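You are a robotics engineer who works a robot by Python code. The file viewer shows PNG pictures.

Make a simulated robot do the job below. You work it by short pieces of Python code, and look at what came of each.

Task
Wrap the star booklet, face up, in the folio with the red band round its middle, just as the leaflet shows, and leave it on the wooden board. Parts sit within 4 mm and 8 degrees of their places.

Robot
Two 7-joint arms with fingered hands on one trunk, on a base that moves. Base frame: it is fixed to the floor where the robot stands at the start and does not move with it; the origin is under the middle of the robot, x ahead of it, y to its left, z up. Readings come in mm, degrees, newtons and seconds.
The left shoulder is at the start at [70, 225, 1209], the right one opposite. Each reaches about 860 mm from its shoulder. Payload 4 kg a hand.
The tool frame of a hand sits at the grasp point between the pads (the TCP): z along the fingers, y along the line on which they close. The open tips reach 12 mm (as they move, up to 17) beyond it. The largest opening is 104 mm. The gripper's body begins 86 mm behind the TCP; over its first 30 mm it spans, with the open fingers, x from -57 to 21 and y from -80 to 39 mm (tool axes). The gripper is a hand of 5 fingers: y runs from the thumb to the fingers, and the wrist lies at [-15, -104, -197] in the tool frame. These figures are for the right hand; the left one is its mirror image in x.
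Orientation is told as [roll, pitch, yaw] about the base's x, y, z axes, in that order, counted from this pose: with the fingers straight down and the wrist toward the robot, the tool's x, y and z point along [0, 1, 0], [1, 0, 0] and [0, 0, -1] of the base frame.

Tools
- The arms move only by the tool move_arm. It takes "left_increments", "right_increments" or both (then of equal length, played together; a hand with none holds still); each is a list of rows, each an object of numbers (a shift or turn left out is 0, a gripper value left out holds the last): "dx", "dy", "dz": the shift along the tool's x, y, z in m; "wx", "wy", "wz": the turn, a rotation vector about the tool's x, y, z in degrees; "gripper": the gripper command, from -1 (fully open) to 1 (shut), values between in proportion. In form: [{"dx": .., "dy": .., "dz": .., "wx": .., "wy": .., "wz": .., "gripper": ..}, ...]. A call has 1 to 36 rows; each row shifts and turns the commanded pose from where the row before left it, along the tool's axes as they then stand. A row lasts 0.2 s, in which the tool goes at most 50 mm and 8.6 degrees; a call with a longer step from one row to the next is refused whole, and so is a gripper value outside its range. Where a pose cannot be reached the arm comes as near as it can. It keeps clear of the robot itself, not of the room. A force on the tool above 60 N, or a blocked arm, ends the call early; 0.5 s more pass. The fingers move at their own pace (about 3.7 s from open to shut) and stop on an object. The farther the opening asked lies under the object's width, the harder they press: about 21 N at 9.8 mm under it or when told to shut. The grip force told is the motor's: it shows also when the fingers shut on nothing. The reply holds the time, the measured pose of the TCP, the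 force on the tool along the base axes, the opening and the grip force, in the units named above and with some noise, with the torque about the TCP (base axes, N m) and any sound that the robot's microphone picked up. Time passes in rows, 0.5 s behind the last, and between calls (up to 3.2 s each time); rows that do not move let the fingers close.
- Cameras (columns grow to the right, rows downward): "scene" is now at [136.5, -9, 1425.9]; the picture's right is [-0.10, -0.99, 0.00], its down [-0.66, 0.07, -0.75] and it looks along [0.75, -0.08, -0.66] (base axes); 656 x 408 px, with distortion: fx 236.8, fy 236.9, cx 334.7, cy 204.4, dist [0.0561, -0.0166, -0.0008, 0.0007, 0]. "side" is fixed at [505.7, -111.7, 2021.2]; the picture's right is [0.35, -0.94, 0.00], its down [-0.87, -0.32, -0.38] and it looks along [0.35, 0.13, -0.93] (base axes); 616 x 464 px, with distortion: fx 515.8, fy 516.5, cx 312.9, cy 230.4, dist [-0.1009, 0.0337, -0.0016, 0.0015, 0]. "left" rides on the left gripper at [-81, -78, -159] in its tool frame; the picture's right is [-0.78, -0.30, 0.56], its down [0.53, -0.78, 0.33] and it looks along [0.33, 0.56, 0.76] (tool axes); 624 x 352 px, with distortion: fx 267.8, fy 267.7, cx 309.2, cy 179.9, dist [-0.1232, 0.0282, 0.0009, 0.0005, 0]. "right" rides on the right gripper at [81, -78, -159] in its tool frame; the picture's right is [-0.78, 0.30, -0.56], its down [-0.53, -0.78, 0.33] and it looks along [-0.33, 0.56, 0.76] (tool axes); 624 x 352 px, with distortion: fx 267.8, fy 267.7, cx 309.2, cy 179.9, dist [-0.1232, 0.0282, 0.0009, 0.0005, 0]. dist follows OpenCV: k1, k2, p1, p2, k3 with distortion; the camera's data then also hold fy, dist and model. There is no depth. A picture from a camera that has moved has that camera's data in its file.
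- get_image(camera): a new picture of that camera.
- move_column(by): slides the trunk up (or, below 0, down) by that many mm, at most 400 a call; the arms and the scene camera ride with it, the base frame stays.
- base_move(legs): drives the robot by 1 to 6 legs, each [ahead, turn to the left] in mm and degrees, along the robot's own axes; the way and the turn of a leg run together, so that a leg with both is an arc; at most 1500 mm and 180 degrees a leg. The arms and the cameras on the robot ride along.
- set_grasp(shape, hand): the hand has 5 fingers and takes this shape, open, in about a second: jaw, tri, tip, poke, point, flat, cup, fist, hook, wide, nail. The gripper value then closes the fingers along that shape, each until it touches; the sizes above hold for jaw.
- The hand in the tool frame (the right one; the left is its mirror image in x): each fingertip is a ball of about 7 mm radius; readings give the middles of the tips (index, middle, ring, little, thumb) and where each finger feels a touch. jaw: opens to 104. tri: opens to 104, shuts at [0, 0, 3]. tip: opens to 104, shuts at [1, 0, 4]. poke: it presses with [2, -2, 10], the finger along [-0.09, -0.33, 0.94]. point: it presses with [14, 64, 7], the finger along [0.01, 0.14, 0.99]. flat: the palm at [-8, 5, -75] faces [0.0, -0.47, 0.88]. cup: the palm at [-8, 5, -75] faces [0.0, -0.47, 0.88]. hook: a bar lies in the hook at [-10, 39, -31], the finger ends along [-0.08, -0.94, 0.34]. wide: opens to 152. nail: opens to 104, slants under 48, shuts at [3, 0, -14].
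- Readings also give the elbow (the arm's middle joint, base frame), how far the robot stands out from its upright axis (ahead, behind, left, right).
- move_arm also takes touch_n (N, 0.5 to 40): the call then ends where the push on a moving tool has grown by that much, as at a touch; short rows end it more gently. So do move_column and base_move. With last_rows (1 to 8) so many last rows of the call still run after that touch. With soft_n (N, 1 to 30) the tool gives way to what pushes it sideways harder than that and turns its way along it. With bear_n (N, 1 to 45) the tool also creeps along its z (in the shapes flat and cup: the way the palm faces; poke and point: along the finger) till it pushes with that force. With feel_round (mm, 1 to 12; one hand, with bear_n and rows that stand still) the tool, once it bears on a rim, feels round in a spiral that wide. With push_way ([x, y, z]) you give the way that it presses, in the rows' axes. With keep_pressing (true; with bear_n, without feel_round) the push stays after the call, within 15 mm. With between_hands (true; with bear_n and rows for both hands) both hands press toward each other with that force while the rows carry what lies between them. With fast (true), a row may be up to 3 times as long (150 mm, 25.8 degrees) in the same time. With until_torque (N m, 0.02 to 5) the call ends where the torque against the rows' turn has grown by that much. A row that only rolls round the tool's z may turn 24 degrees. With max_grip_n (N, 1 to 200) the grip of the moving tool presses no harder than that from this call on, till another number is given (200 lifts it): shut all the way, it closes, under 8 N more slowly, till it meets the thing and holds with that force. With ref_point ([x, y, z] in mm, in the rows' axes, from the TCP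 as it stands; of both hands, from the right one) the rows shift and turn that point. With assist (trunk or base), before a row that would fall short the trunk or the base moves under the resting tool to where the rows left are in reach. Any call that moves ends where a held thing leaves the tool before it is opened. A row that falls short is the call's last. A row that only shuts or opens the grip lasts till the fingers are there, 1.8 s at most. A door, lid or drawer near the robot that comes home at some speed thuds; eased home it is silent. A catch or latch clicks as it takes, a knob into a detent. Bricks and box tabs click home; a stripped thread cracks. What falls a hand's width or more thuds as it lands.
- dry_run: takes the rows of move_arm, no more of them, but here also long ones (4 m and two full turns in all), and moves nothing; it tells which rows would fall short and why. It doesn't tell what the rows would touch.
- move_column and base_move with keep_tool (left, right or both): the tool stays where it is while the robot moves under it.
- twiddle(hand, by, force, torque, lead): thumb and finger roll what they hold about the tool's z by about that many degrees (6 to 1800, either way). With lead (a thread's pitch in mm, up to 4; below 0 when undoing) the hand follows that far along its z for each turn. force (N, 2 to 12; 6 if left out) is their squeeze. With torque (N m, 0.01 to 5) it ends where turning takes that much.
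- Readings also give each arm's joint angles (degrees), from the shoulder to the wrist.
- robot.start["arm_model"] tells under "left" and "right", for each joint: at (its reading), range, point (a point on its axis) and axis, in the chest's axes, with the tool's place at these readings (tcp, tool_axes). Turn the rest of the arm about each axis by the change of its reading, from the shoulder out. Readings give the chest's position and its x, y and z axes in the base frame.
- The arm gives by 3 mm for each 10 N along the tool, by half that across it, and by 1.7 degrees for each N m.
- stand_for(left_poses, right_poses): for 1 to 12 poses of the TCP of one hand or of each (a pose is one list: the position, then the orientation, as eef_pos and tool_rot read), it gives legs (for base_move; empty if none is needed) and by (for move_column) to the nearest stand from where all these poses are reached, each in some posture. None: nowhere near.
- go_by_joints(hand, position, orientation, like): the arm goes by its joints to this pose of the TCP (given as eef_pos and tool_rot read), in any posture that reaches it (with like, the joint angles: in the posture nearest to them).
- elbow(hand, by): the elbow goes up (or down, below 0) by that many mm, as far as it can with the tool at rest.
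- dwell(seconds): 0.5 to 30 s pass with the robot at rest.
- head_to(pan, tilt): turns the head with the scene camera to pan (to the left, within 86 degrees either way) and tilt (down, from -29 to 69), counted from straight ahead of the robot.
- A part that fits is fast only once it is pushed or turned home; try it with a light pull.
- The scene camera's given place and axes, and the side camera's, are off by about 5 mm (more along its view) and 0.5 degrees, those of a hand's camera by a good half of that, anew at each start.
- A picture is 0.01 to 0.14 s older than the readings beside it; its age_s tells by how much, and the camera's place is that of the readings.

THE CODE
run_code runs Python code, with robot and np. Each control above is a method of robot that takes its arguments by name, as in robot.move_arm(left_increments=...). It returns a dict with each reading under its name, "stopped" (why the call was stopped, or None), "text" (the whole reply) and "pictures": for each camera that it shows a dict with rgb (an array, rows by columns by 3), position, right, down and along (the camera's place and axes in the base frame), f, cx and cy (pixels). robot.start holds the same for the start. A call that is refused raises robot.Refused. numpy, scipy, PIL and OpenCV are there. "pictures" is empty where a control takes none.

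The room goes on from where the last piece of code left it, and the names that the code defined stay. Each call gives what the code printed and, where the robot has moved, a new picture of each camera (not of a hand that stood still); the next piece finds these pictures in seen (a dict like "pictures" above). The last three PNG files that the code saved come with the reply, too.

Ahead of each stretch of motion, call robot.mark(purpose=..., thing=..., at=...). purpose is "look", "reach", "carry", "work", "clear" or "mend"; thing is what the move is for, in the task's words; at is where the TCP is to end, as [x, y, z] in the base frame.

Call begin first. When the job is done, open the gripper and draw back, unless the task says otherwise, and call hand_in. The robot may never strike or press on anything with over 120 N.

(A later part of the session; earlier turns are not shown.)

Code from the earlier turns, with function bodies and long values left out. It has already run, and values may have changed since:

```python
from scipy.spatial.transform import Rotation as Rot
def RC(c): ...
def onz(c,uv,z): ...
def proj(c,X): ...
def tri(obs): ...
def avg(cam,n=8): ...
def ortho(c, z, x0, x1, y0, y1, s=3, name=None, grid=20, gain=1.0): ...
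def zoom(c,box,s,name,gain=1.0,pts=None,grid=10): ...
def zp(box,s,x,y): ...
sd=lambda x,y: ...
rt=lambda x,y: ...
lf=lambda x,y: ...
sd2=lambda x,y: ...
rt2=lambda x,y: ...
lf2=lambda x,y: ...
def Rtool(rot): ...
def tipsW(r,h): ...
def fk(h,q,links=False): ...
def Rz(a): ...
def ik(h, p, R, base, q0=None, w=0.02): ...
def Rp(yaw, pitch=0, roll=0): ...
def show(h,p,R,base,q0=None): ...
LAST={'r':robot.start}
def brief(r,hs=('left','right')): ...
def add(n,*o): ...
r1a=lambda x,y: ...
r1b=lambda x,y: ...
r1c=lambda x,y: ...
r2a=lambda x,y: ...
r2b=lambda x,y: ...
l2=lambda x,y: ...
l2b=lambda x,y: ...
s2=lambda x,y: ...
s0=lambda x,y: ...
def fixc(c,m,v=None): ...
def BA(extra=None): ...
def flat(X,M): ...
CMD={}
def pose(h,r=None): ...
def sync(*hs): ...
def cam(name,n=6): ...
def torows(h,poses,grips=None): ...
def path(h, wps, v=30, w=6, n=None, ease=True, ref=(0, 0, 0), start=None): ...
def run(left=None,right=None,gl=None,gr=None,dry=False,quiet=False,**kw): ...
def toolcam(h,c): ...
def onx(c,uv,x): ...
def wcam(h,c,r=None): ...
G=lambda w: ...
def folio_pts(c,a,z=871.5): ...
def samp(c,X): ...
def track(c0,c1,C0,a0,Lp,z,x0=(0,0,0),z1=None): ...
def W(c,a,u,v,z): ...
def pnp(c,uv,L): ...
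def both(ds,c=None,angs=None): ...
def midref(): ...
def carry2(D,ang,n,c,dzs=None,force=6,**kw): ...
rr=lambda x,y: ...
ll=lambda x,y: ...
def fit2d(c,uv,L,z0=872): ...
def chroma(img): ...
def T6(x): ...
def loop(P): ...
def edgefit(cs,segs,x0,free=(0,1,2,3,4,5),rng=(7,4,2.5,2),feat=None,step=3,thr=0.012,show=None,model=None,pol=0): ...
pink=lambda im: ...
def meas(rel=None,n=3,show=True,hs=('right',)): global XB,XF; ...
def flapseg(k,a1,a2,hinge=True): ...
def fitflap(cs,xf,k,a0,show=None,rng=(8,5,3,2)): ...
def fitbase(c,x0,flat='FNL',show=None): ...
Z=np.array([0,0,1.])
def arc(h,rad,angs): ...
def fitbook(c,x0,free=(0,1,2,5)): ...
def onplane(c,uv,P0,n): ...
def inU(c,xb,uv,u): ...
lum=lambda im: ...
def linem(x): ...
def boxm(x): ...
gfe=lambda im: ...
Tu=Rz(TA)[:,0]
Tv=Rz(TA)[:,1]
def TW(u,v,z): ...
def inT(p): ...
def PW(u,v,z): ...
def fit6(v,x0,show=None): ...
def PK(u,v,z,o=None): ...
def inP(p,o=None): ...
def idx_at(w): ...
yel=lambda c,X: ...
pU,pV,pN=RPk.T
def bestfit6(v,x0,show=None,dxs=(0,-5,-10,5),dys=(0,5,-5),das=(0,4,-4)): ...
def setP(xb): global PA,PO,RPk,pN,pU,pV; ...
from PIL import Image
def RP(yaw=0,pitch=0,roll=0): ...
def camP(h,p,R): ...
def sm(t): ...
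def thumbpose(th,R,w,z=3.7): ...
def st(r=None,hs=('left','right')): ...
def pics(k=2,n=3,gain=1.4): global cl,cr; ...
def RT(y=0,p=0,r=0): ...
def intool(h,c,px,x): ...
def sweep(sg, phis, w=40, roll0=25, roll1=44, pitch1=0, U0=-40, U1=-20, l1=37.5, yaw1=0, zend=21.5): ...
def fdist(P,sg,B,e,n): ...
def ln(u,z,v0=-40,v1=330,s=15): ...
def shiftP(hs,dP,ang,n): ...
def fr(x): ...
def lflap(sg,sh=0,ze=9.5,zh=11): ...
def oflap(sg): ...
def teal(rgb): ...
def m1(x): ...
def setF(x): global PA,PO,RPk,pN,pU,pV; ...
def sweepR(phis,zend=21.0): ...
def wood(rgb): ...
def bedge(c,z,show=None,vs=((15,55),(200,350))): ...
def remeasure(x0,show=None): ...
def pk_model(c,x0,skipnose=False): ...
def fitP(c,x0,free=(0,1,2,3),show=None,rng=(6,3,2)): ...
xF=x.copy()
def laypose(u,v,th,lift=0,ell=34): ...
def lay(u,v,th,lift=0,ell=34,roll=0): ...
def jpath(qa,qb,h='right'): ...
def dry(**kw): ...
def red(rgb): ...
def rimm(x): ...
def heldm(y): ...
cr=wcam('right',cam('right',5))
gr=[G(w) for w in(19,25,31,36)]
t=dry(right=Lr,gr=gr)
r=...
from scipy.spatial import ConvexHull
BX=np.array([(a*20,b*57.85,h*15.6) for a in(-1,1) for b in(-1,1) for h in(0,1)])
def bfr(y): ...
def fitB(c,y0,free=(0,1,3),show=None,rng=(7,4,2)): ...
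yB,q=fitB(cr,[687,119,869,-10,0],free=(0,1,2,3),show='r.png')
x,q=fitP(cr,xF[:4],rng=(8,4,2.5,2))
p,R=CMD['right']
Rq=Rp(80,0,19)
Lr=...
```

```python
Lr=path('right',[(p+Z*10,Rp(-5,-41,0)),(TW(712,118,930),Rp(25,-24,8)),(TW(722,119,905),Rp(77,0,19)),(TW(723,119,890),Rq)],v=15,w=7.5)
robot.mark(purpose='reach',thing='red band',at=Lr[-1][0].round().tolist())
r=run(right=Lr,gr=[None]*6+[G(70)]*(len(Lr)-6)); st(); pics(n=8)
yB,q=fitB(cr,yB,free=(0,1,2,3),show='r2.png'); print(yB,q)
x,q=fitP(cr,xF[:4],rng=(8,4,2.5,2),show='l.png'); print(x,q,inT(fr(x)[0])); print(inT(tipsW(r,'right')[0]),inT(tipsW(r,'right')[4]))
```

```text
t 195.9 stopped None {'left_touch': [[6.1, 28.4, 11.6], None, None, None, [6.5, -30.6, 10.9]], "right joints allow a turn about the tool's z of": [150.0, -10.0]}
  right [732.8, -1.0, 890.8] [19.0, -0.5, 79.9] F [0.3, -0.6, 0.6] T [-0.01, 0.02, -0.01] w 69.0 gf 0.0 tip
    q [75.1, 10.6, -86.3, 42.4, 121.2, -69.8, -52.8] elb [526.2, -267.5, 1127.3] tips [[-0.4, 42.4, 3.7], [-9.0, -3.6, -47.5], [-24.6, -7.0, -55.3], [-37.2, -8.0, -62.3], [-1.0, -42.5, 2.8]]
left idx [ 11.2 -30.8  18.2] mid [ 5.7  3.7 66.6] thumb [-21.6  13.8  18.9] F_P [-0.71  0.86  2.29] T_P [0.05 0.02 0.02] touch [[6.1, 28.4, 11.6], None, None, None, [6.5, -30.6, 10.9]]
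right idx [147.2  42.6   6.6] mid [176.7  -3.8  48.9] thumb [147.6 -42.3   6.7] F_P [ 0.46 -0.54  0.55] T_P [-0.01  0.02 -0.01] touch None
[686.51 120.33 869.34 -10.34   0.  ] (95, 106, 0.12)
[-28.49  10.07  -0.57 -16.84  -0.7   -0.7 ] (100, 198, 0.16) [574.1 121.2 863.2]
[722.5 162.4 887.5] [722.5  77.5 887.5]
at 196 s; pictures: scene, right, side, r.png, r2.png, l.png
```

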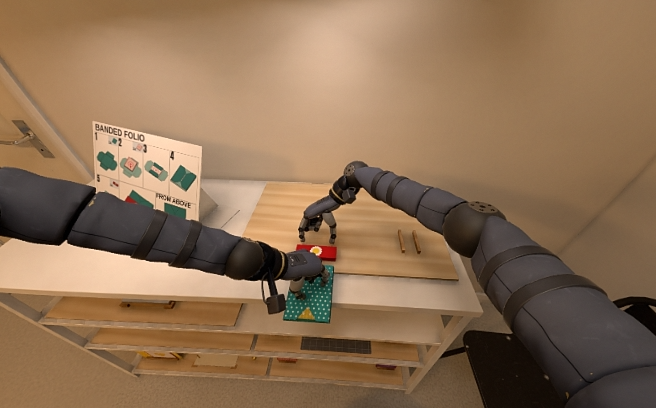

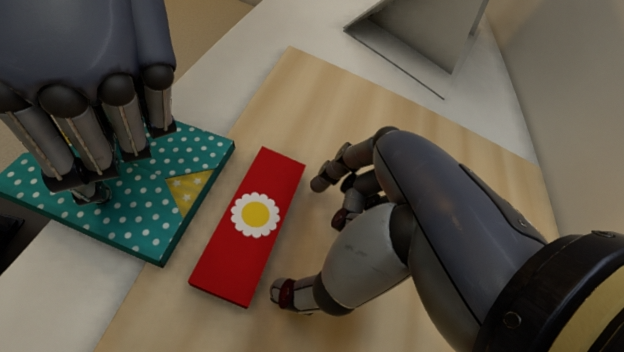

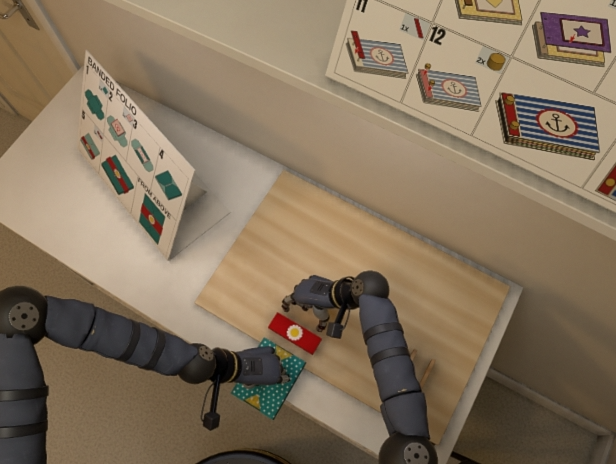

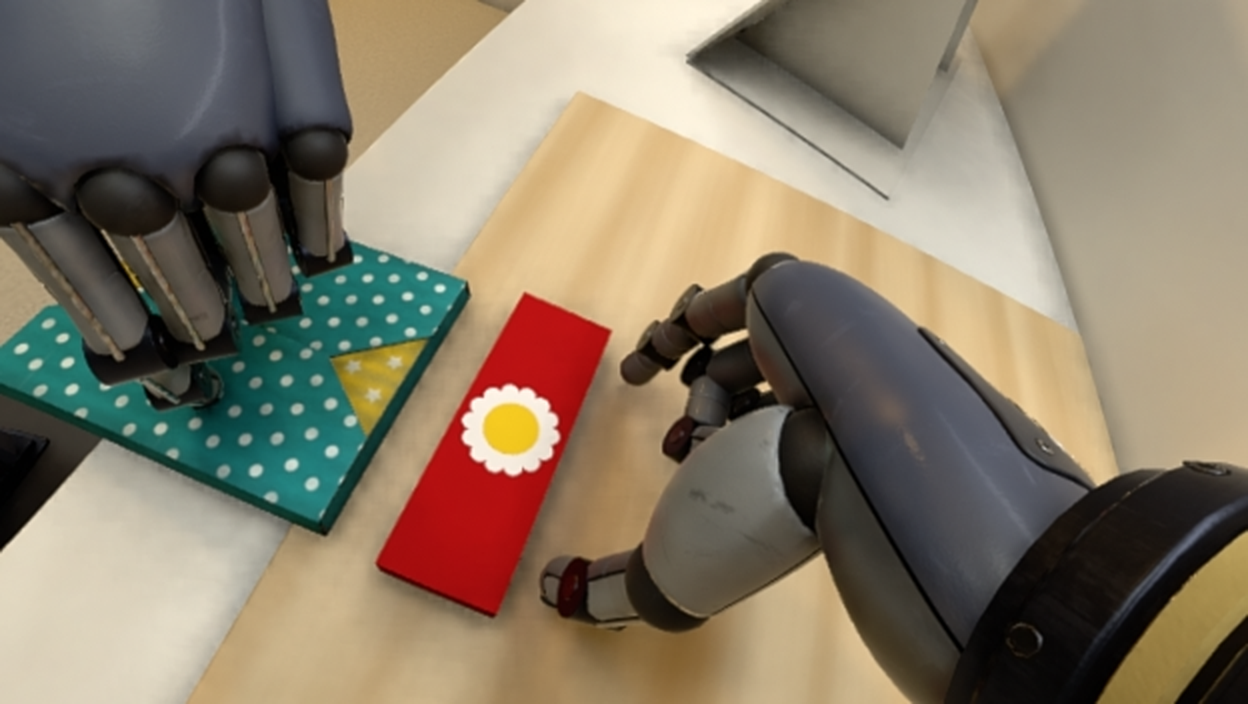

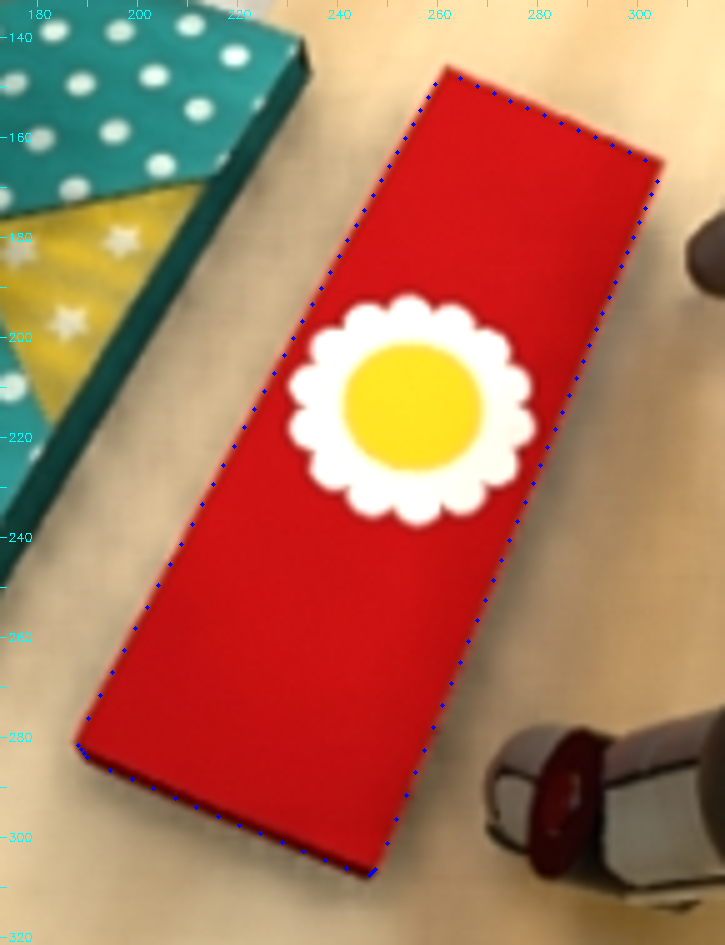

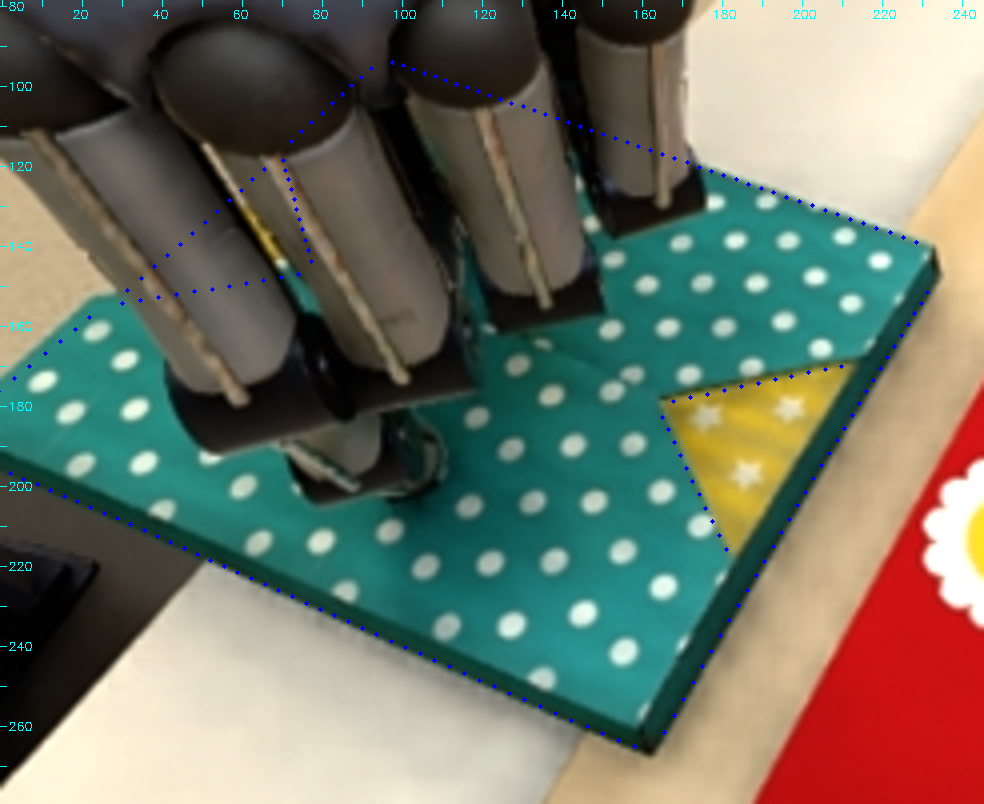

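```python
sync(); pl,Rl=CMD['left']
robot.mark(purpose='work',thing='long flaps of the folio',at=pl.round().tolist())
r=run(left=[(pl-pN*.3,Rl)]*2,bear_n=4,keep_pressing=True,push_way=(Rl.T@-pN).tolist(),quiet=True); st(hs=['left'])
sync('right'); p,R=CMD['right']; u0,v0,z0=inT(p); Rq=Rp(80.3,0.4,19)
Lr=path('right',[(TW(u0-4,v0+.3,z0-5),Rq),(TW(u0-9,v0+.4,z0-6),Rq),(TW(u0-28.5,v0+.8,z0-6),Rq)],v=4.5)
robot.mark(purpose='work',thing='red band',at=TW(653,121,887).round().tolist())
r=run(right=Lr); st(); pics(n=8)
def meas(yB0,show=True,free=(0,1,2,3)):
    global yB,x
    yB,q=fitB(cr,yB0,free=free,show='r2.png' if show else None); print('band',yB,q)
    x,q=fitP(cr,x[:4],rng=(5,3,2)); o,R=fr(x); print('packet',x,q,inT(o),'nose',inT(o+R@[70.3,0,-.6]),round(np.degrees(np.arctan2(R[1,0],R[0,0])),2))
    r=LAST['r']; print('tips',inT(tipsW(r,'right')[0]),inT(tipsW(r,'right')[4]))
meas([667,121,869.3,-9.8,0],False)
zoom(cr,(170,120,340,330),5,'r.png',1.6);
```

```text
left idx [ 10.3 -31.9  18.5] mid [ 4.8  2.6 66.9] thumb [-22.5  12.8  19.2] F_P [0.24 0.91 2.59] T_P [ 0.09  0.02 -0.02] touch [[5.6, 28.0, 11.0], None, None, None, [5.7, -29.3, 11.3]]
t 198.7 stopped None {'left_still pressing with': 4, 'left_touch': [[4.0, 29.5, 11.1], None, None, None, [6.3, -29.9, 10.8]], "right joints allow a turn about the tool's z of": [160.0, -20.0]}
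  right [705.1, 4.0, 885.7] [18.9, -0.1, 80.3] F [0.1, 0.8, 0.1] T [-0.02, 0.02, 0.02] w 69.0 gf 0.0 tip
    q [75.4, 15.5, -89.7, 54.7, 121.1, -64.3, -47.0] elb [520.6, -293.0, 1129.4] tips [[-0.4, 42.4, 3.7], [-9.0, -3.6, -47.5], [-24.6, -7.0, -55.3], [-37.2, -8.0, -62.3], [-1.0, -42.5, 2.8]]
left idx [ 10.2 -32.2  18.8] mid [ 4.7  2.5 67.1] thumb [-22.5  12.6  19.3] F_P [-0.73  0.83  3.8 ] T_P [ 0.01 -0.03  0.02] touch [[4.0, 29.5, 11.1], None, None, None, [6.3, -29.9, 10.8]]
right idx [118.3  42.7   4.5] mid [148.1  -3.2  47.1] thumb [119.4 -42.1   5.1] F_P [-0.03  0.81  0.1 ] T_P [-0.02  0.02  0.02] touch None
band [666.49 119.26 878.46 -10.06   0.  ] (68, 106, 0.24)
packet [-29.66   9.13   0.7  -17.16  -0.7   -0.7 ] (110, 198, 0.23) [573.1 120.  864.4] nose [643.1 119.4 871.6] -10.03
tips [694.1 162.7 882.1] [694.7  77.8 882.7]
at 199 s; pictures: scene, right, side, l.png, r.png
```

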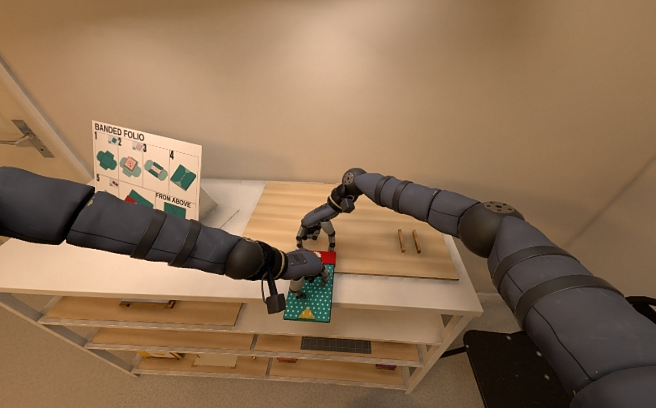

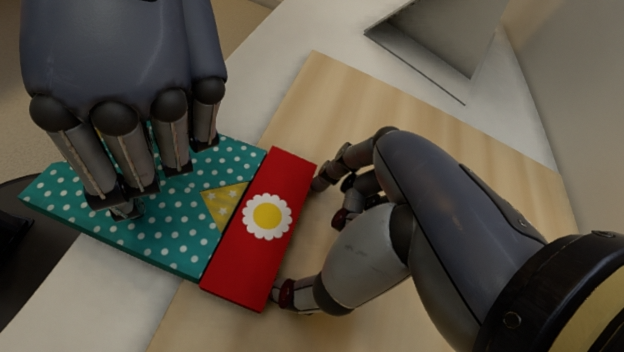

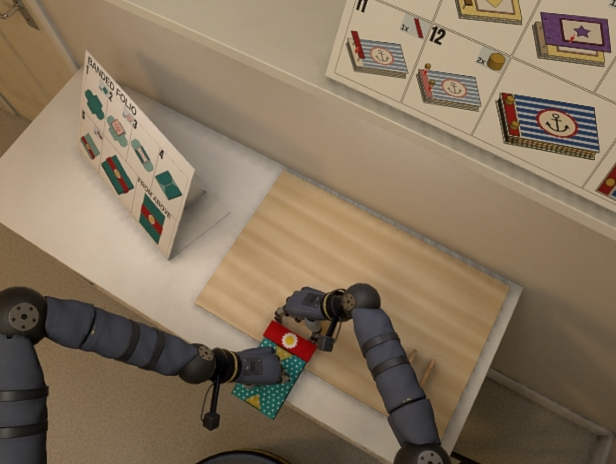

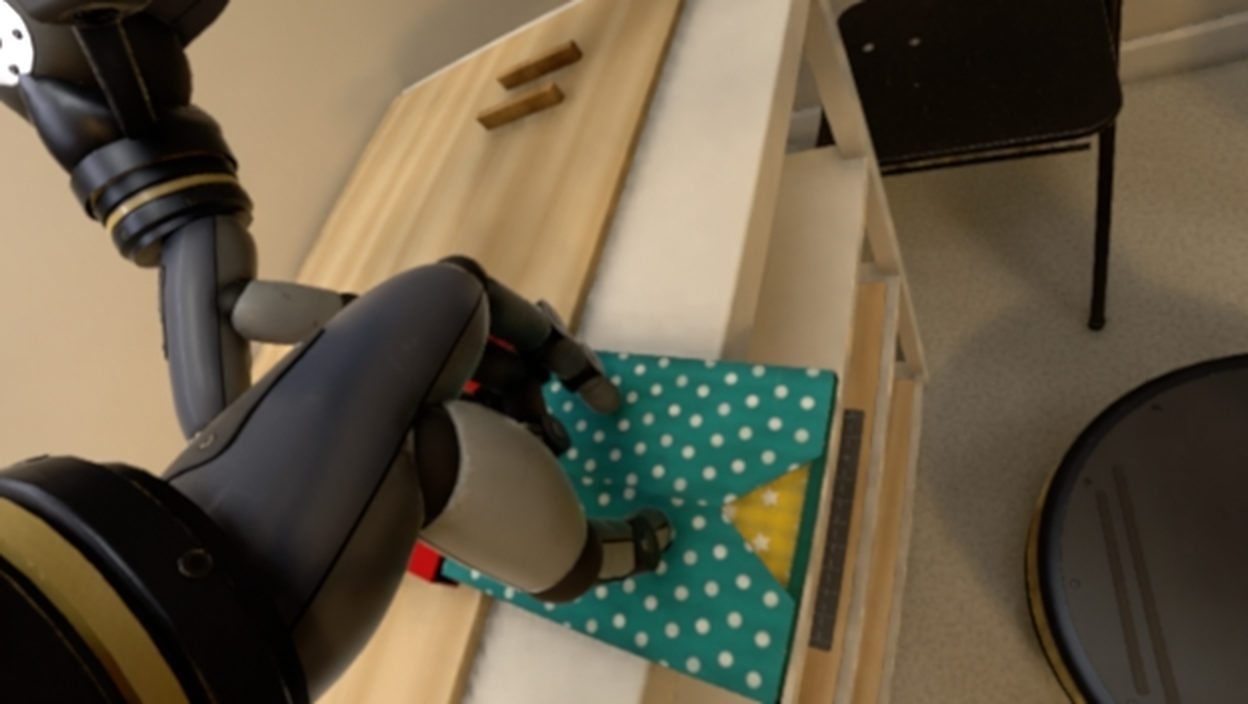

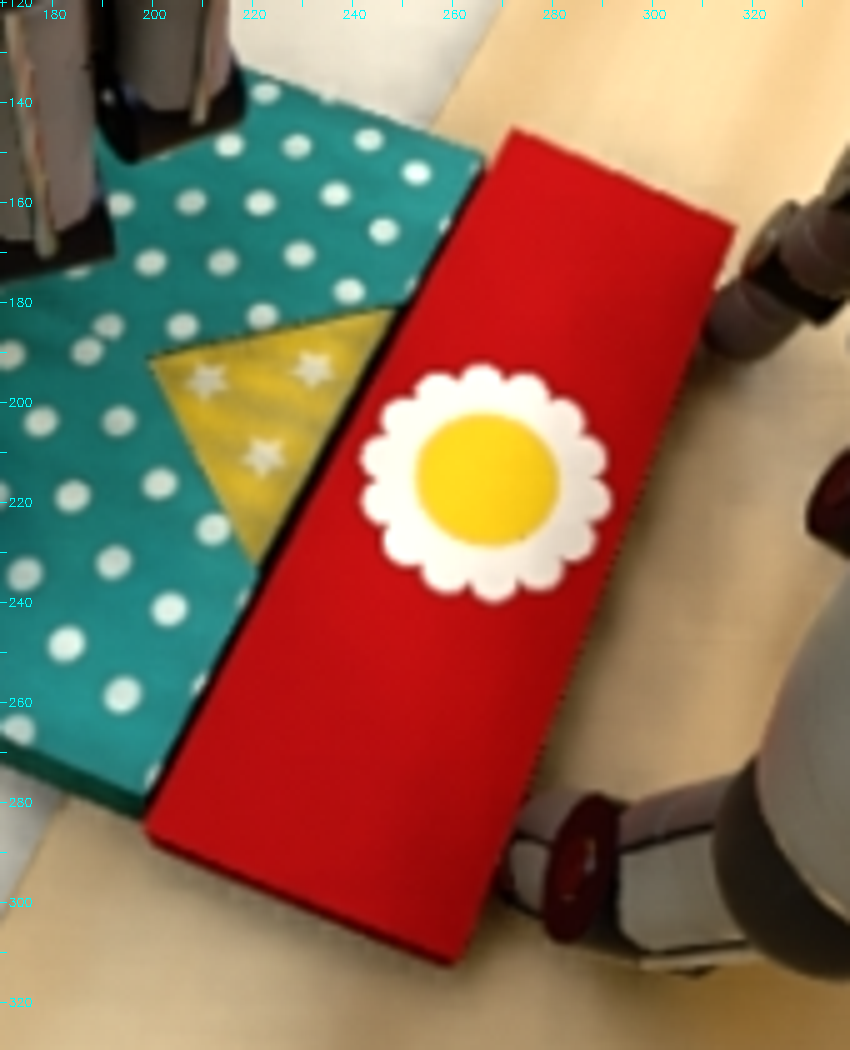

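```python
cr=wcam('right',cam('right',16)); cl=wcam('left',cam('left',12))
def red2(rgb): return (rgb[...,0]-1.25*rgb[...,1])/150
red_old=red; red=red2
print(fitB(cr,[667,120,870.3,-10,0],free=(0,1,2,3),show='r2.png')); print(fitB(cr,[667,120,870.3,-10,0]))
print(fitP(cr,x,free=(0,1,3,4,5)))
a=zoom(cr,(245,130,295,170),12,'t.png',1.8); b=zoom(cr,(175,262,225,302),12,'t.png',1.8)
Image.fromarray(np.hstack([a,b])).save('r.png'); zoom(cl,(195,260,255,310),14,'l.png',1.8);
```

```text
(array([666.61, 119.67, 875.14, -10.04,   0.  ]), (74, 106, 0.12))
(array([666.98, 120.14, 870.3 ,  -9.95,   0.  ]), (54, 106, 0.46))
(array([-29.65,   9.14,   0.7 , -17.13,  -0.9 ,  -2.97]), (116, 198, 0.21))
at 199 s; pictures: t.png, r.png, l.png
```

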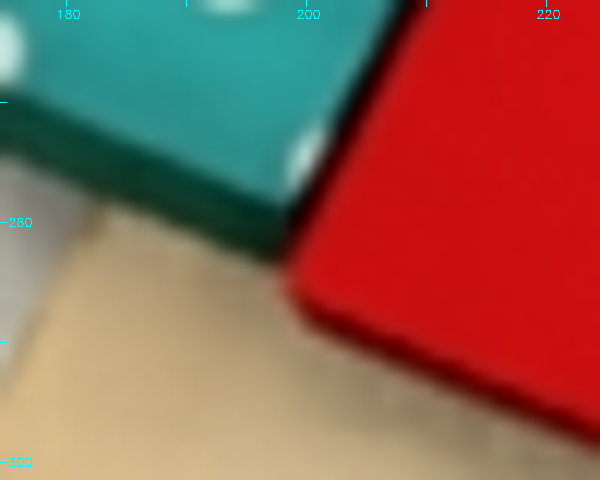

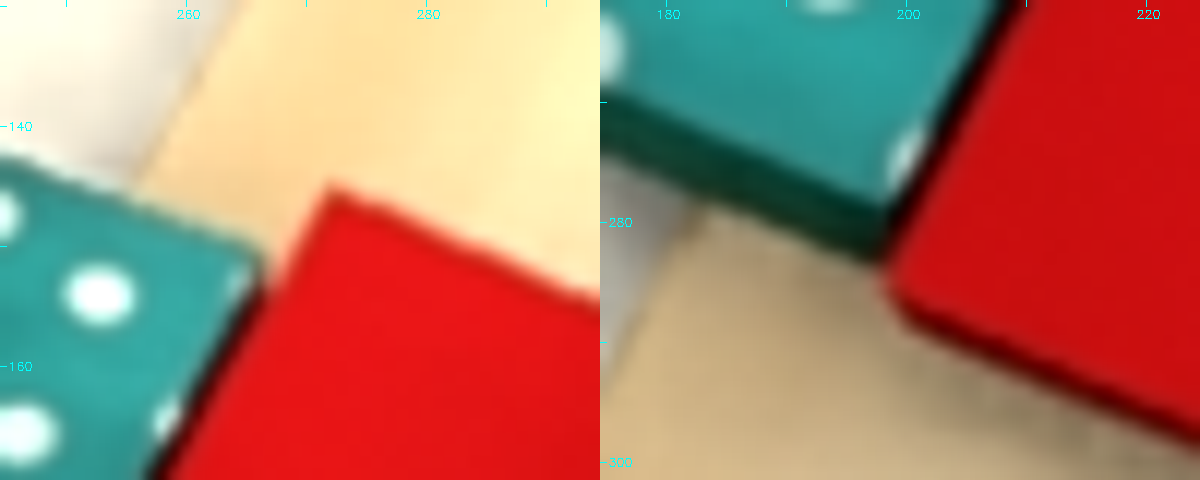

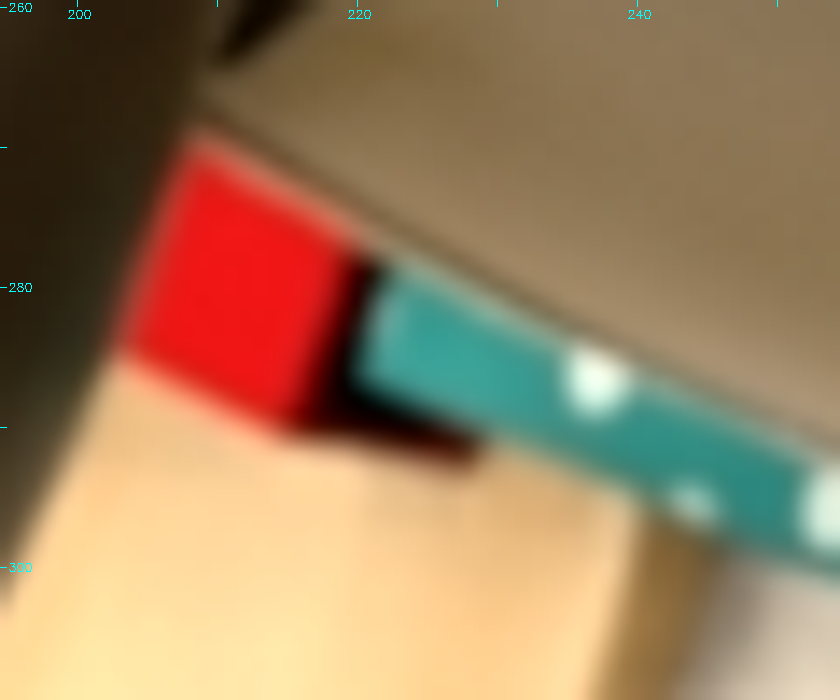

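```python
setF(np.r_[x[:2],x[2]-2,x[3]]); hU=pU*[1,1,0]; hU/=np.linalg.norm(hU)
p,R=CMD['right']
Lr=[(p-hU*d,R) for d in(1.5,3,4.5,6,8,10,12,14,14,14)]
r=run(right=Lr,touch_n=2.2); st(); pics(n=8)
meas([653,120,870.3,-10,0],False,free=(0,1,3))
zoom(cr,(170,120,340,330),5,'r.png',1.6); zoom(cl,(195,260,275,320),10,'l.png',1.8);
```

```text
t 201.7 stopped stopped in row 10 (right hand): the force on the tool changed by as much as was asked; the commanded pose now lies on the row's line, as far along as the tool got {'left_mean force': [-0.8, -0.13, 4.46], 'left_still pressing with': 4, 'left_touch': [[4.4, 27.5, 11.1], None, None, None, [6.6, -30.2, 10.8]], 'right_mean force': [1.48, -0.33, 0.91], 'right_touch': [None, None, None, None, [4.7, -44.1, 2.1]], "right joints allow a turn about the tool's z of": [160.0, -30.0], 'stopped in row 10 (right hand)': "the force on the tool changed by as much as was asked; the commanded pose now lies on the row's line, as far along as the tool got"}
  right [691.4, 6.3, 886.0] [19.0, 0.0, 80.3] F [1.7, -0.4, 0.1] T [0.0, 0.02, 0.0] w 67.6 gf 2.8 tip
    q [75.3, 17.7, -90.0, 60.2, 119.9, -62.4, -44.1] elb [515.1, -305.6, 1129.6] tips [[0.2, 38.0, 4.2], [-8.4, -3.8, -50.0], [-24.9, -7.2, -58.5], [-35.9, -8.0, -64.0], [-0.7, -41.7, 2.8]]
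left idx [ 14.7 -31.6  21.2] mid [ 9.   3.2 69.3] thumb [-18.1  13.1  21.5] F_P [-0.26 -0.25  4.52] T_P [ 0.02 -0.03 -0.01] touch [[4.4, 27.5, 11.1], None, None, None, [6.6, -30.2, 10.8]]
right idx [107.3  39.3   7.6] mid [138.6  -2.2  53. ] thumb [109.1 -40.4   8.7] F_P [ 1.61 -0.06  0.73] T_P [-0.    0.02  0.  ] touch [None, None, None, None, [4.7, -44.1, 2.1]]
band [655.3  121.28 870.3   -9.36   0.  ] (55, 106, 0.27)
packet [-28.04   9.61   1.54 -17.08  -0.7   -0.7 ] (70, 198, 0.19) [574.5 120.9 865.3] nose [644.4 120.4 872.6] -9.95
tips [679.5 158.3 882.1] [680.5  78.6 883.1]
at 202 s; pictures: scene, right, side, r.png, l.png
```

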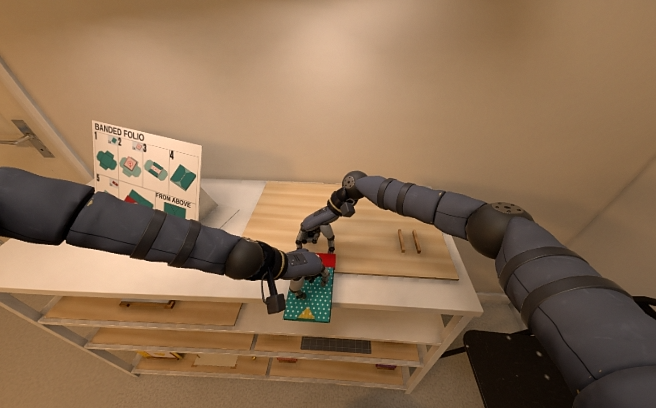

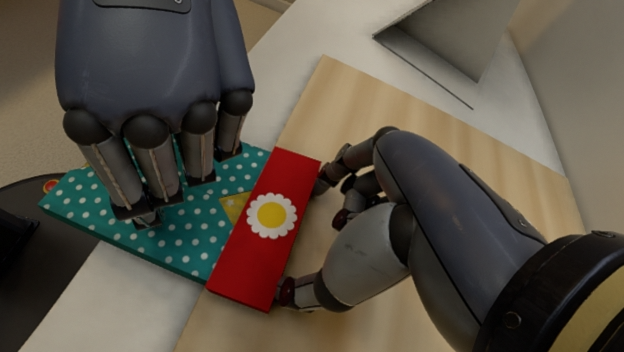

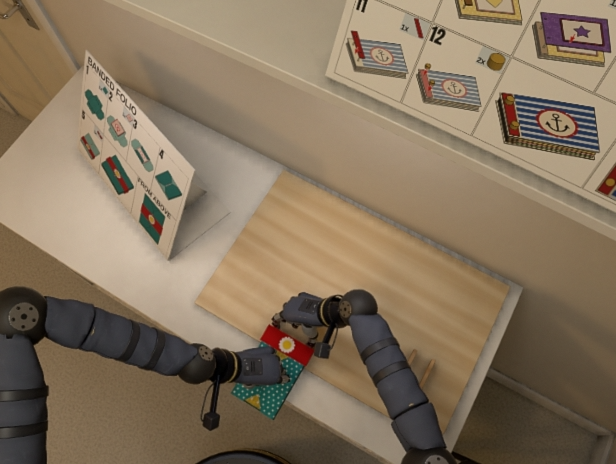

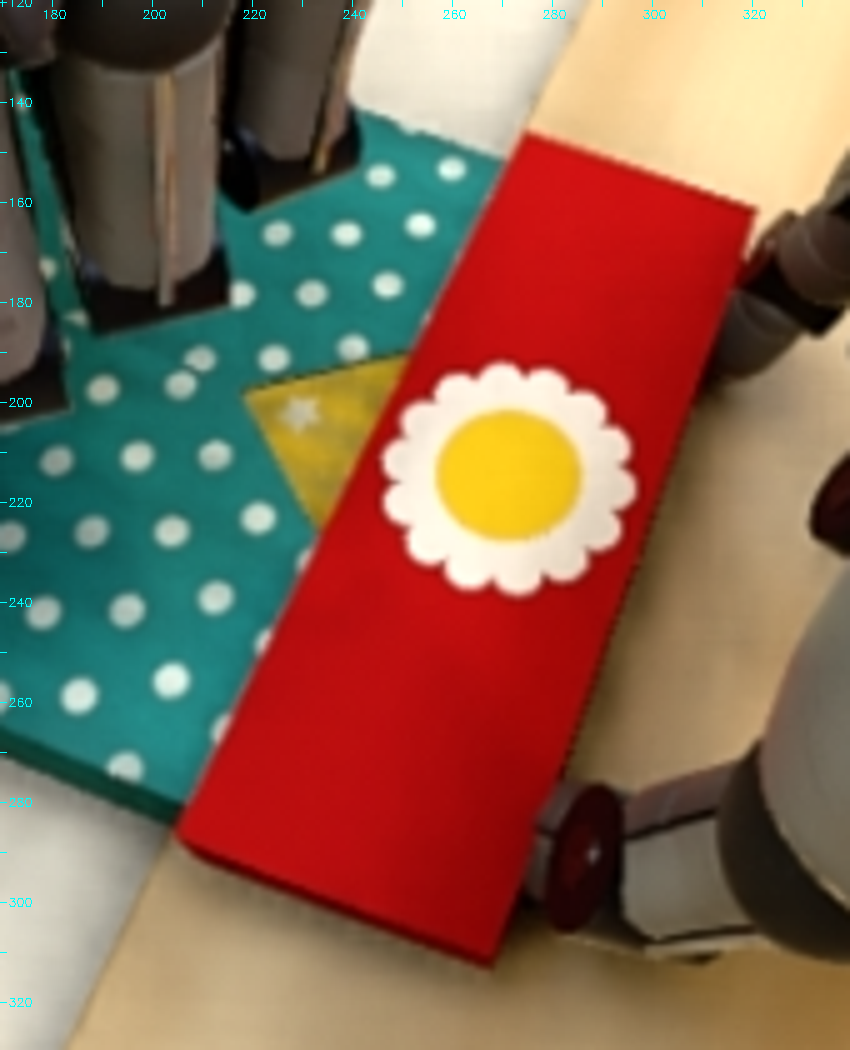

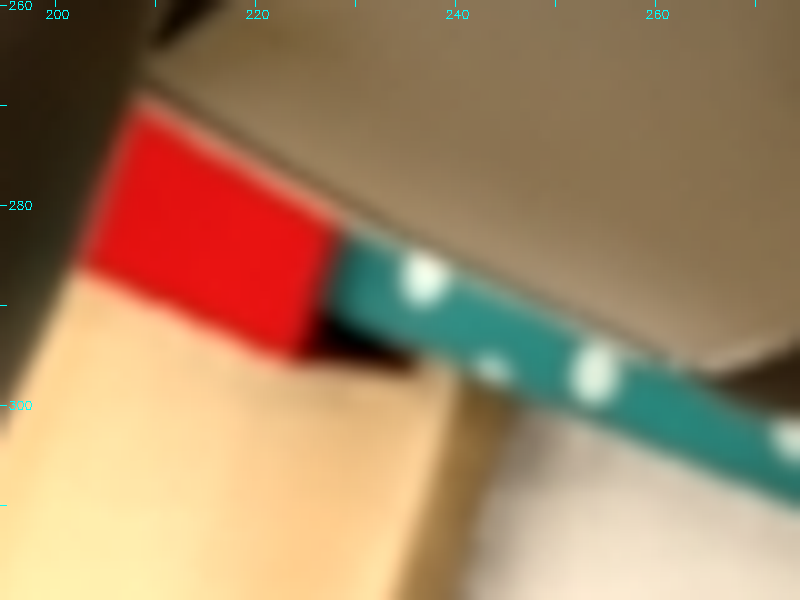

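```python
cr=wcam('right',cam('right',16))
def fitB(c,y0,free=(0,1,3),show=None,rng=(7,4,2),grow=.35):
    B=BX+np.sign(BX-[0,0,7])*grow
    o,R=bfr(y0); hv=ConvexHull(proj(c,B@R.T+o)).vertices
    S=np.array([(B[hv[i]],B[hv[(i+1)%len(hv)]]) for i in range(len(hv))])
    def m(y):
        o,R=bfr(y); return S@R.T+o
    return edgefit(c,None,y0,free=free,feat=red2,model=m,thr=.05,rng=rng,show=show)
yB,q=fitB(cr,[656,121,873,-9.5,8],free=(0,1,2,3,4),show='r2.png'); print(yB,q)
o,R=bfr(yB); print([inT(o+R@b).tolist() for b in([-20,0,0],[-20,0,15.6],[20,0,0],[20,0,15.6])])
cs=cam('scene',10); zoom(cs,(280,225,350,285),14,'s.png',1.3)
cd=cam('side',10); zoom(cd,(250,305,330,375),12,'d.png',1.3);
```

```text
[657.18 121.34 873.58  -9.35   5.53] (100, 106, 0.09)
[[637.3, 121.3, 871.7], [635.8, 121.3, 887.2], [677.1, 121.4, 875.5], [675.6, 121.4, 891.0]]
at 202 s; pictures: r2.png, s.png, d.png
```

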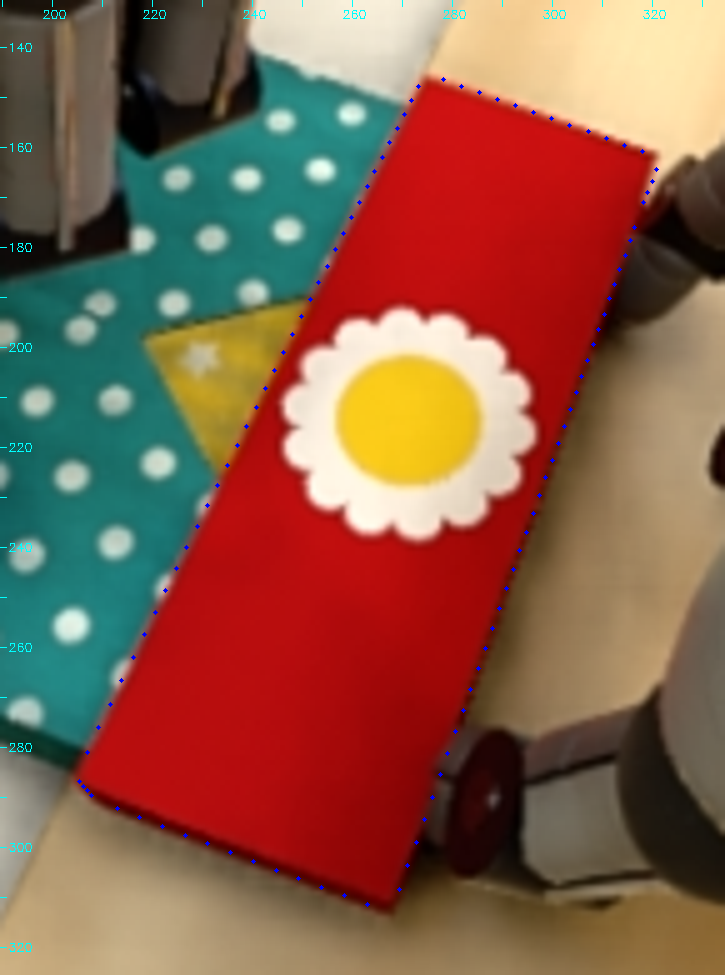

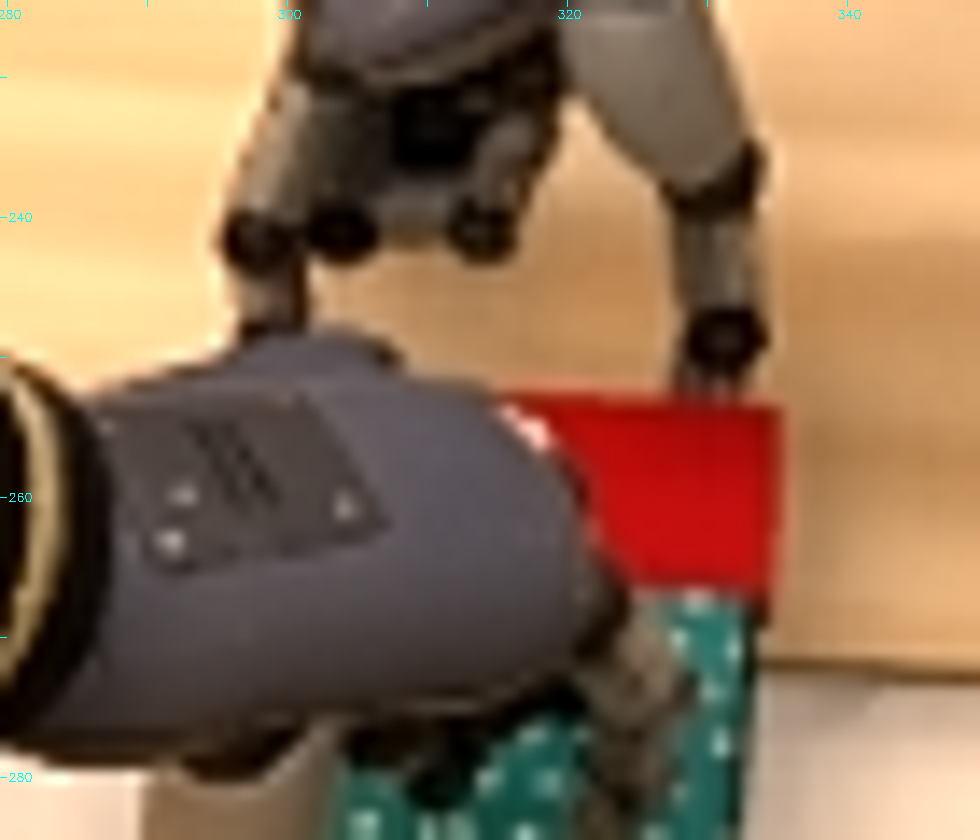

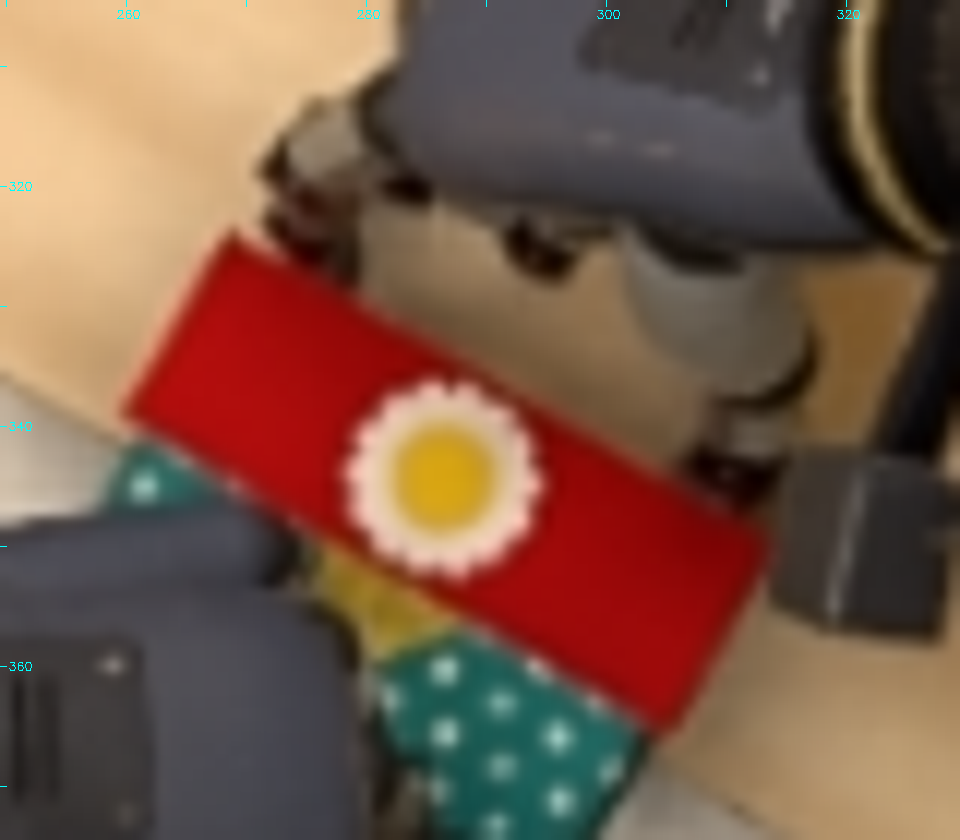

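```python
sync('right'); p,R=CMD['right']; R=Rp(80.0,0.2,19)
ds=[1.5,3.5,6,9,12,15,18,21,24,26,27,27,27]
Lr=[(p-hU*d-Z*max(0,d-8)*.1,R) for d in ds]
r=run(right=Lr,gr=G(72),touch_n=3.5); st(); pics(n=8)
def meas(yB0,show=True,free=(0,1,2,3,4)):
    global yB,x
    yB,q=fitB(cr,yB0,free=free,show='r2.png' if show else None); print('band',yB,q)
    x,q=fitP(cr,x[:4],rng=(5,3,2)); o,R=fr(x); print('packet',x,q,inT(o),'nose',inT(o+R@[70.3,0,-.6]),round(np.degrees(np.arctan2(R[1,0],R[0,0])),2))
    ob,Rb=bfr(yB); print('band in packet',((ob+Rb@[0,0,7.8]-o)@R).round(1))
    r=LAST['r']; print('tips',inT(tipsW(r,'right')[0]),inT(tipsW(r,'right')[4]))
meas([inT(pose('right')[0])[0]-24,121,871.5,-9.6,6])
```

```text
t 204.9 stopped None {'left_mean force': [-1.64, 0.19, 4.25], 'left_still pressing with': 4, 'left_touch': [[4.7, 27.7, 10.4], None, None, None, None], 'right_mean force': [1.33, -0.04, -0.21], 'right_touch': [[6.7, 43.6, -2.4], None, None, None, [8.1, -45.9, -1.5]], "right joints allow a turn about the tool's z of": [170.0, -50.0]}
  right [665.5, 9.5, 883.2] [19.0, 0.0, 79.9] F [0.3, -0.5, 1.1] T [0.03, 0.0, 0.02] w 74.3 gf 0.1 tip
    q [74.8, 21.1, -90.9, 69.3, 117.3, -58.4, -38.7] elb [511.2, -324.4, 1127.2] tips [[0.4, 43.3, 3.8], [-8.4, -4.2, -46.5], [-24.6, -6.5, -54.9], [-36.1, -7.8, -62.3], [0.6, -43.3, 3.6]]
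left idx [ 14.  -31.2  21.3] mid [ 8.5  2.7 69. ] thumb [-18.7  12.6  21.2] F_P [-1.16 -0.08  4.41] T_P [-0.08 -0.07  0.01] touch [[4.7, 27.7, 10.4], None, None, None, None]
right idx [81.3 43.3  8.2] mid [110.8  -4.1  50. ] thumb [ 81.1 -43.3   8.7] F_P [ 1.28  0.19 -0.36] T_P [0.03 0.01 0.02] touch [[6.7, 43.6, -2.4], None, None, None, [8.1, -45.9, -1.5]]
band [631.95 119.31 870.08 -10.84   9.85] (83, 106, 0.11)
packet [-23.31   6.37   6.41 -16.89  -0.7   -0.7 ] (59, 198, 0.2) [579.3 119.2 870.8] nose [649.3 118.9 878.1] -9.76
band in packet [51.7  0.4  1.2]
tips [653.6 162.5 879.7] [652.6  75.9 880. ]
at 205 s; pictures: scene, right, side, l.png, r.png, r2.png
```

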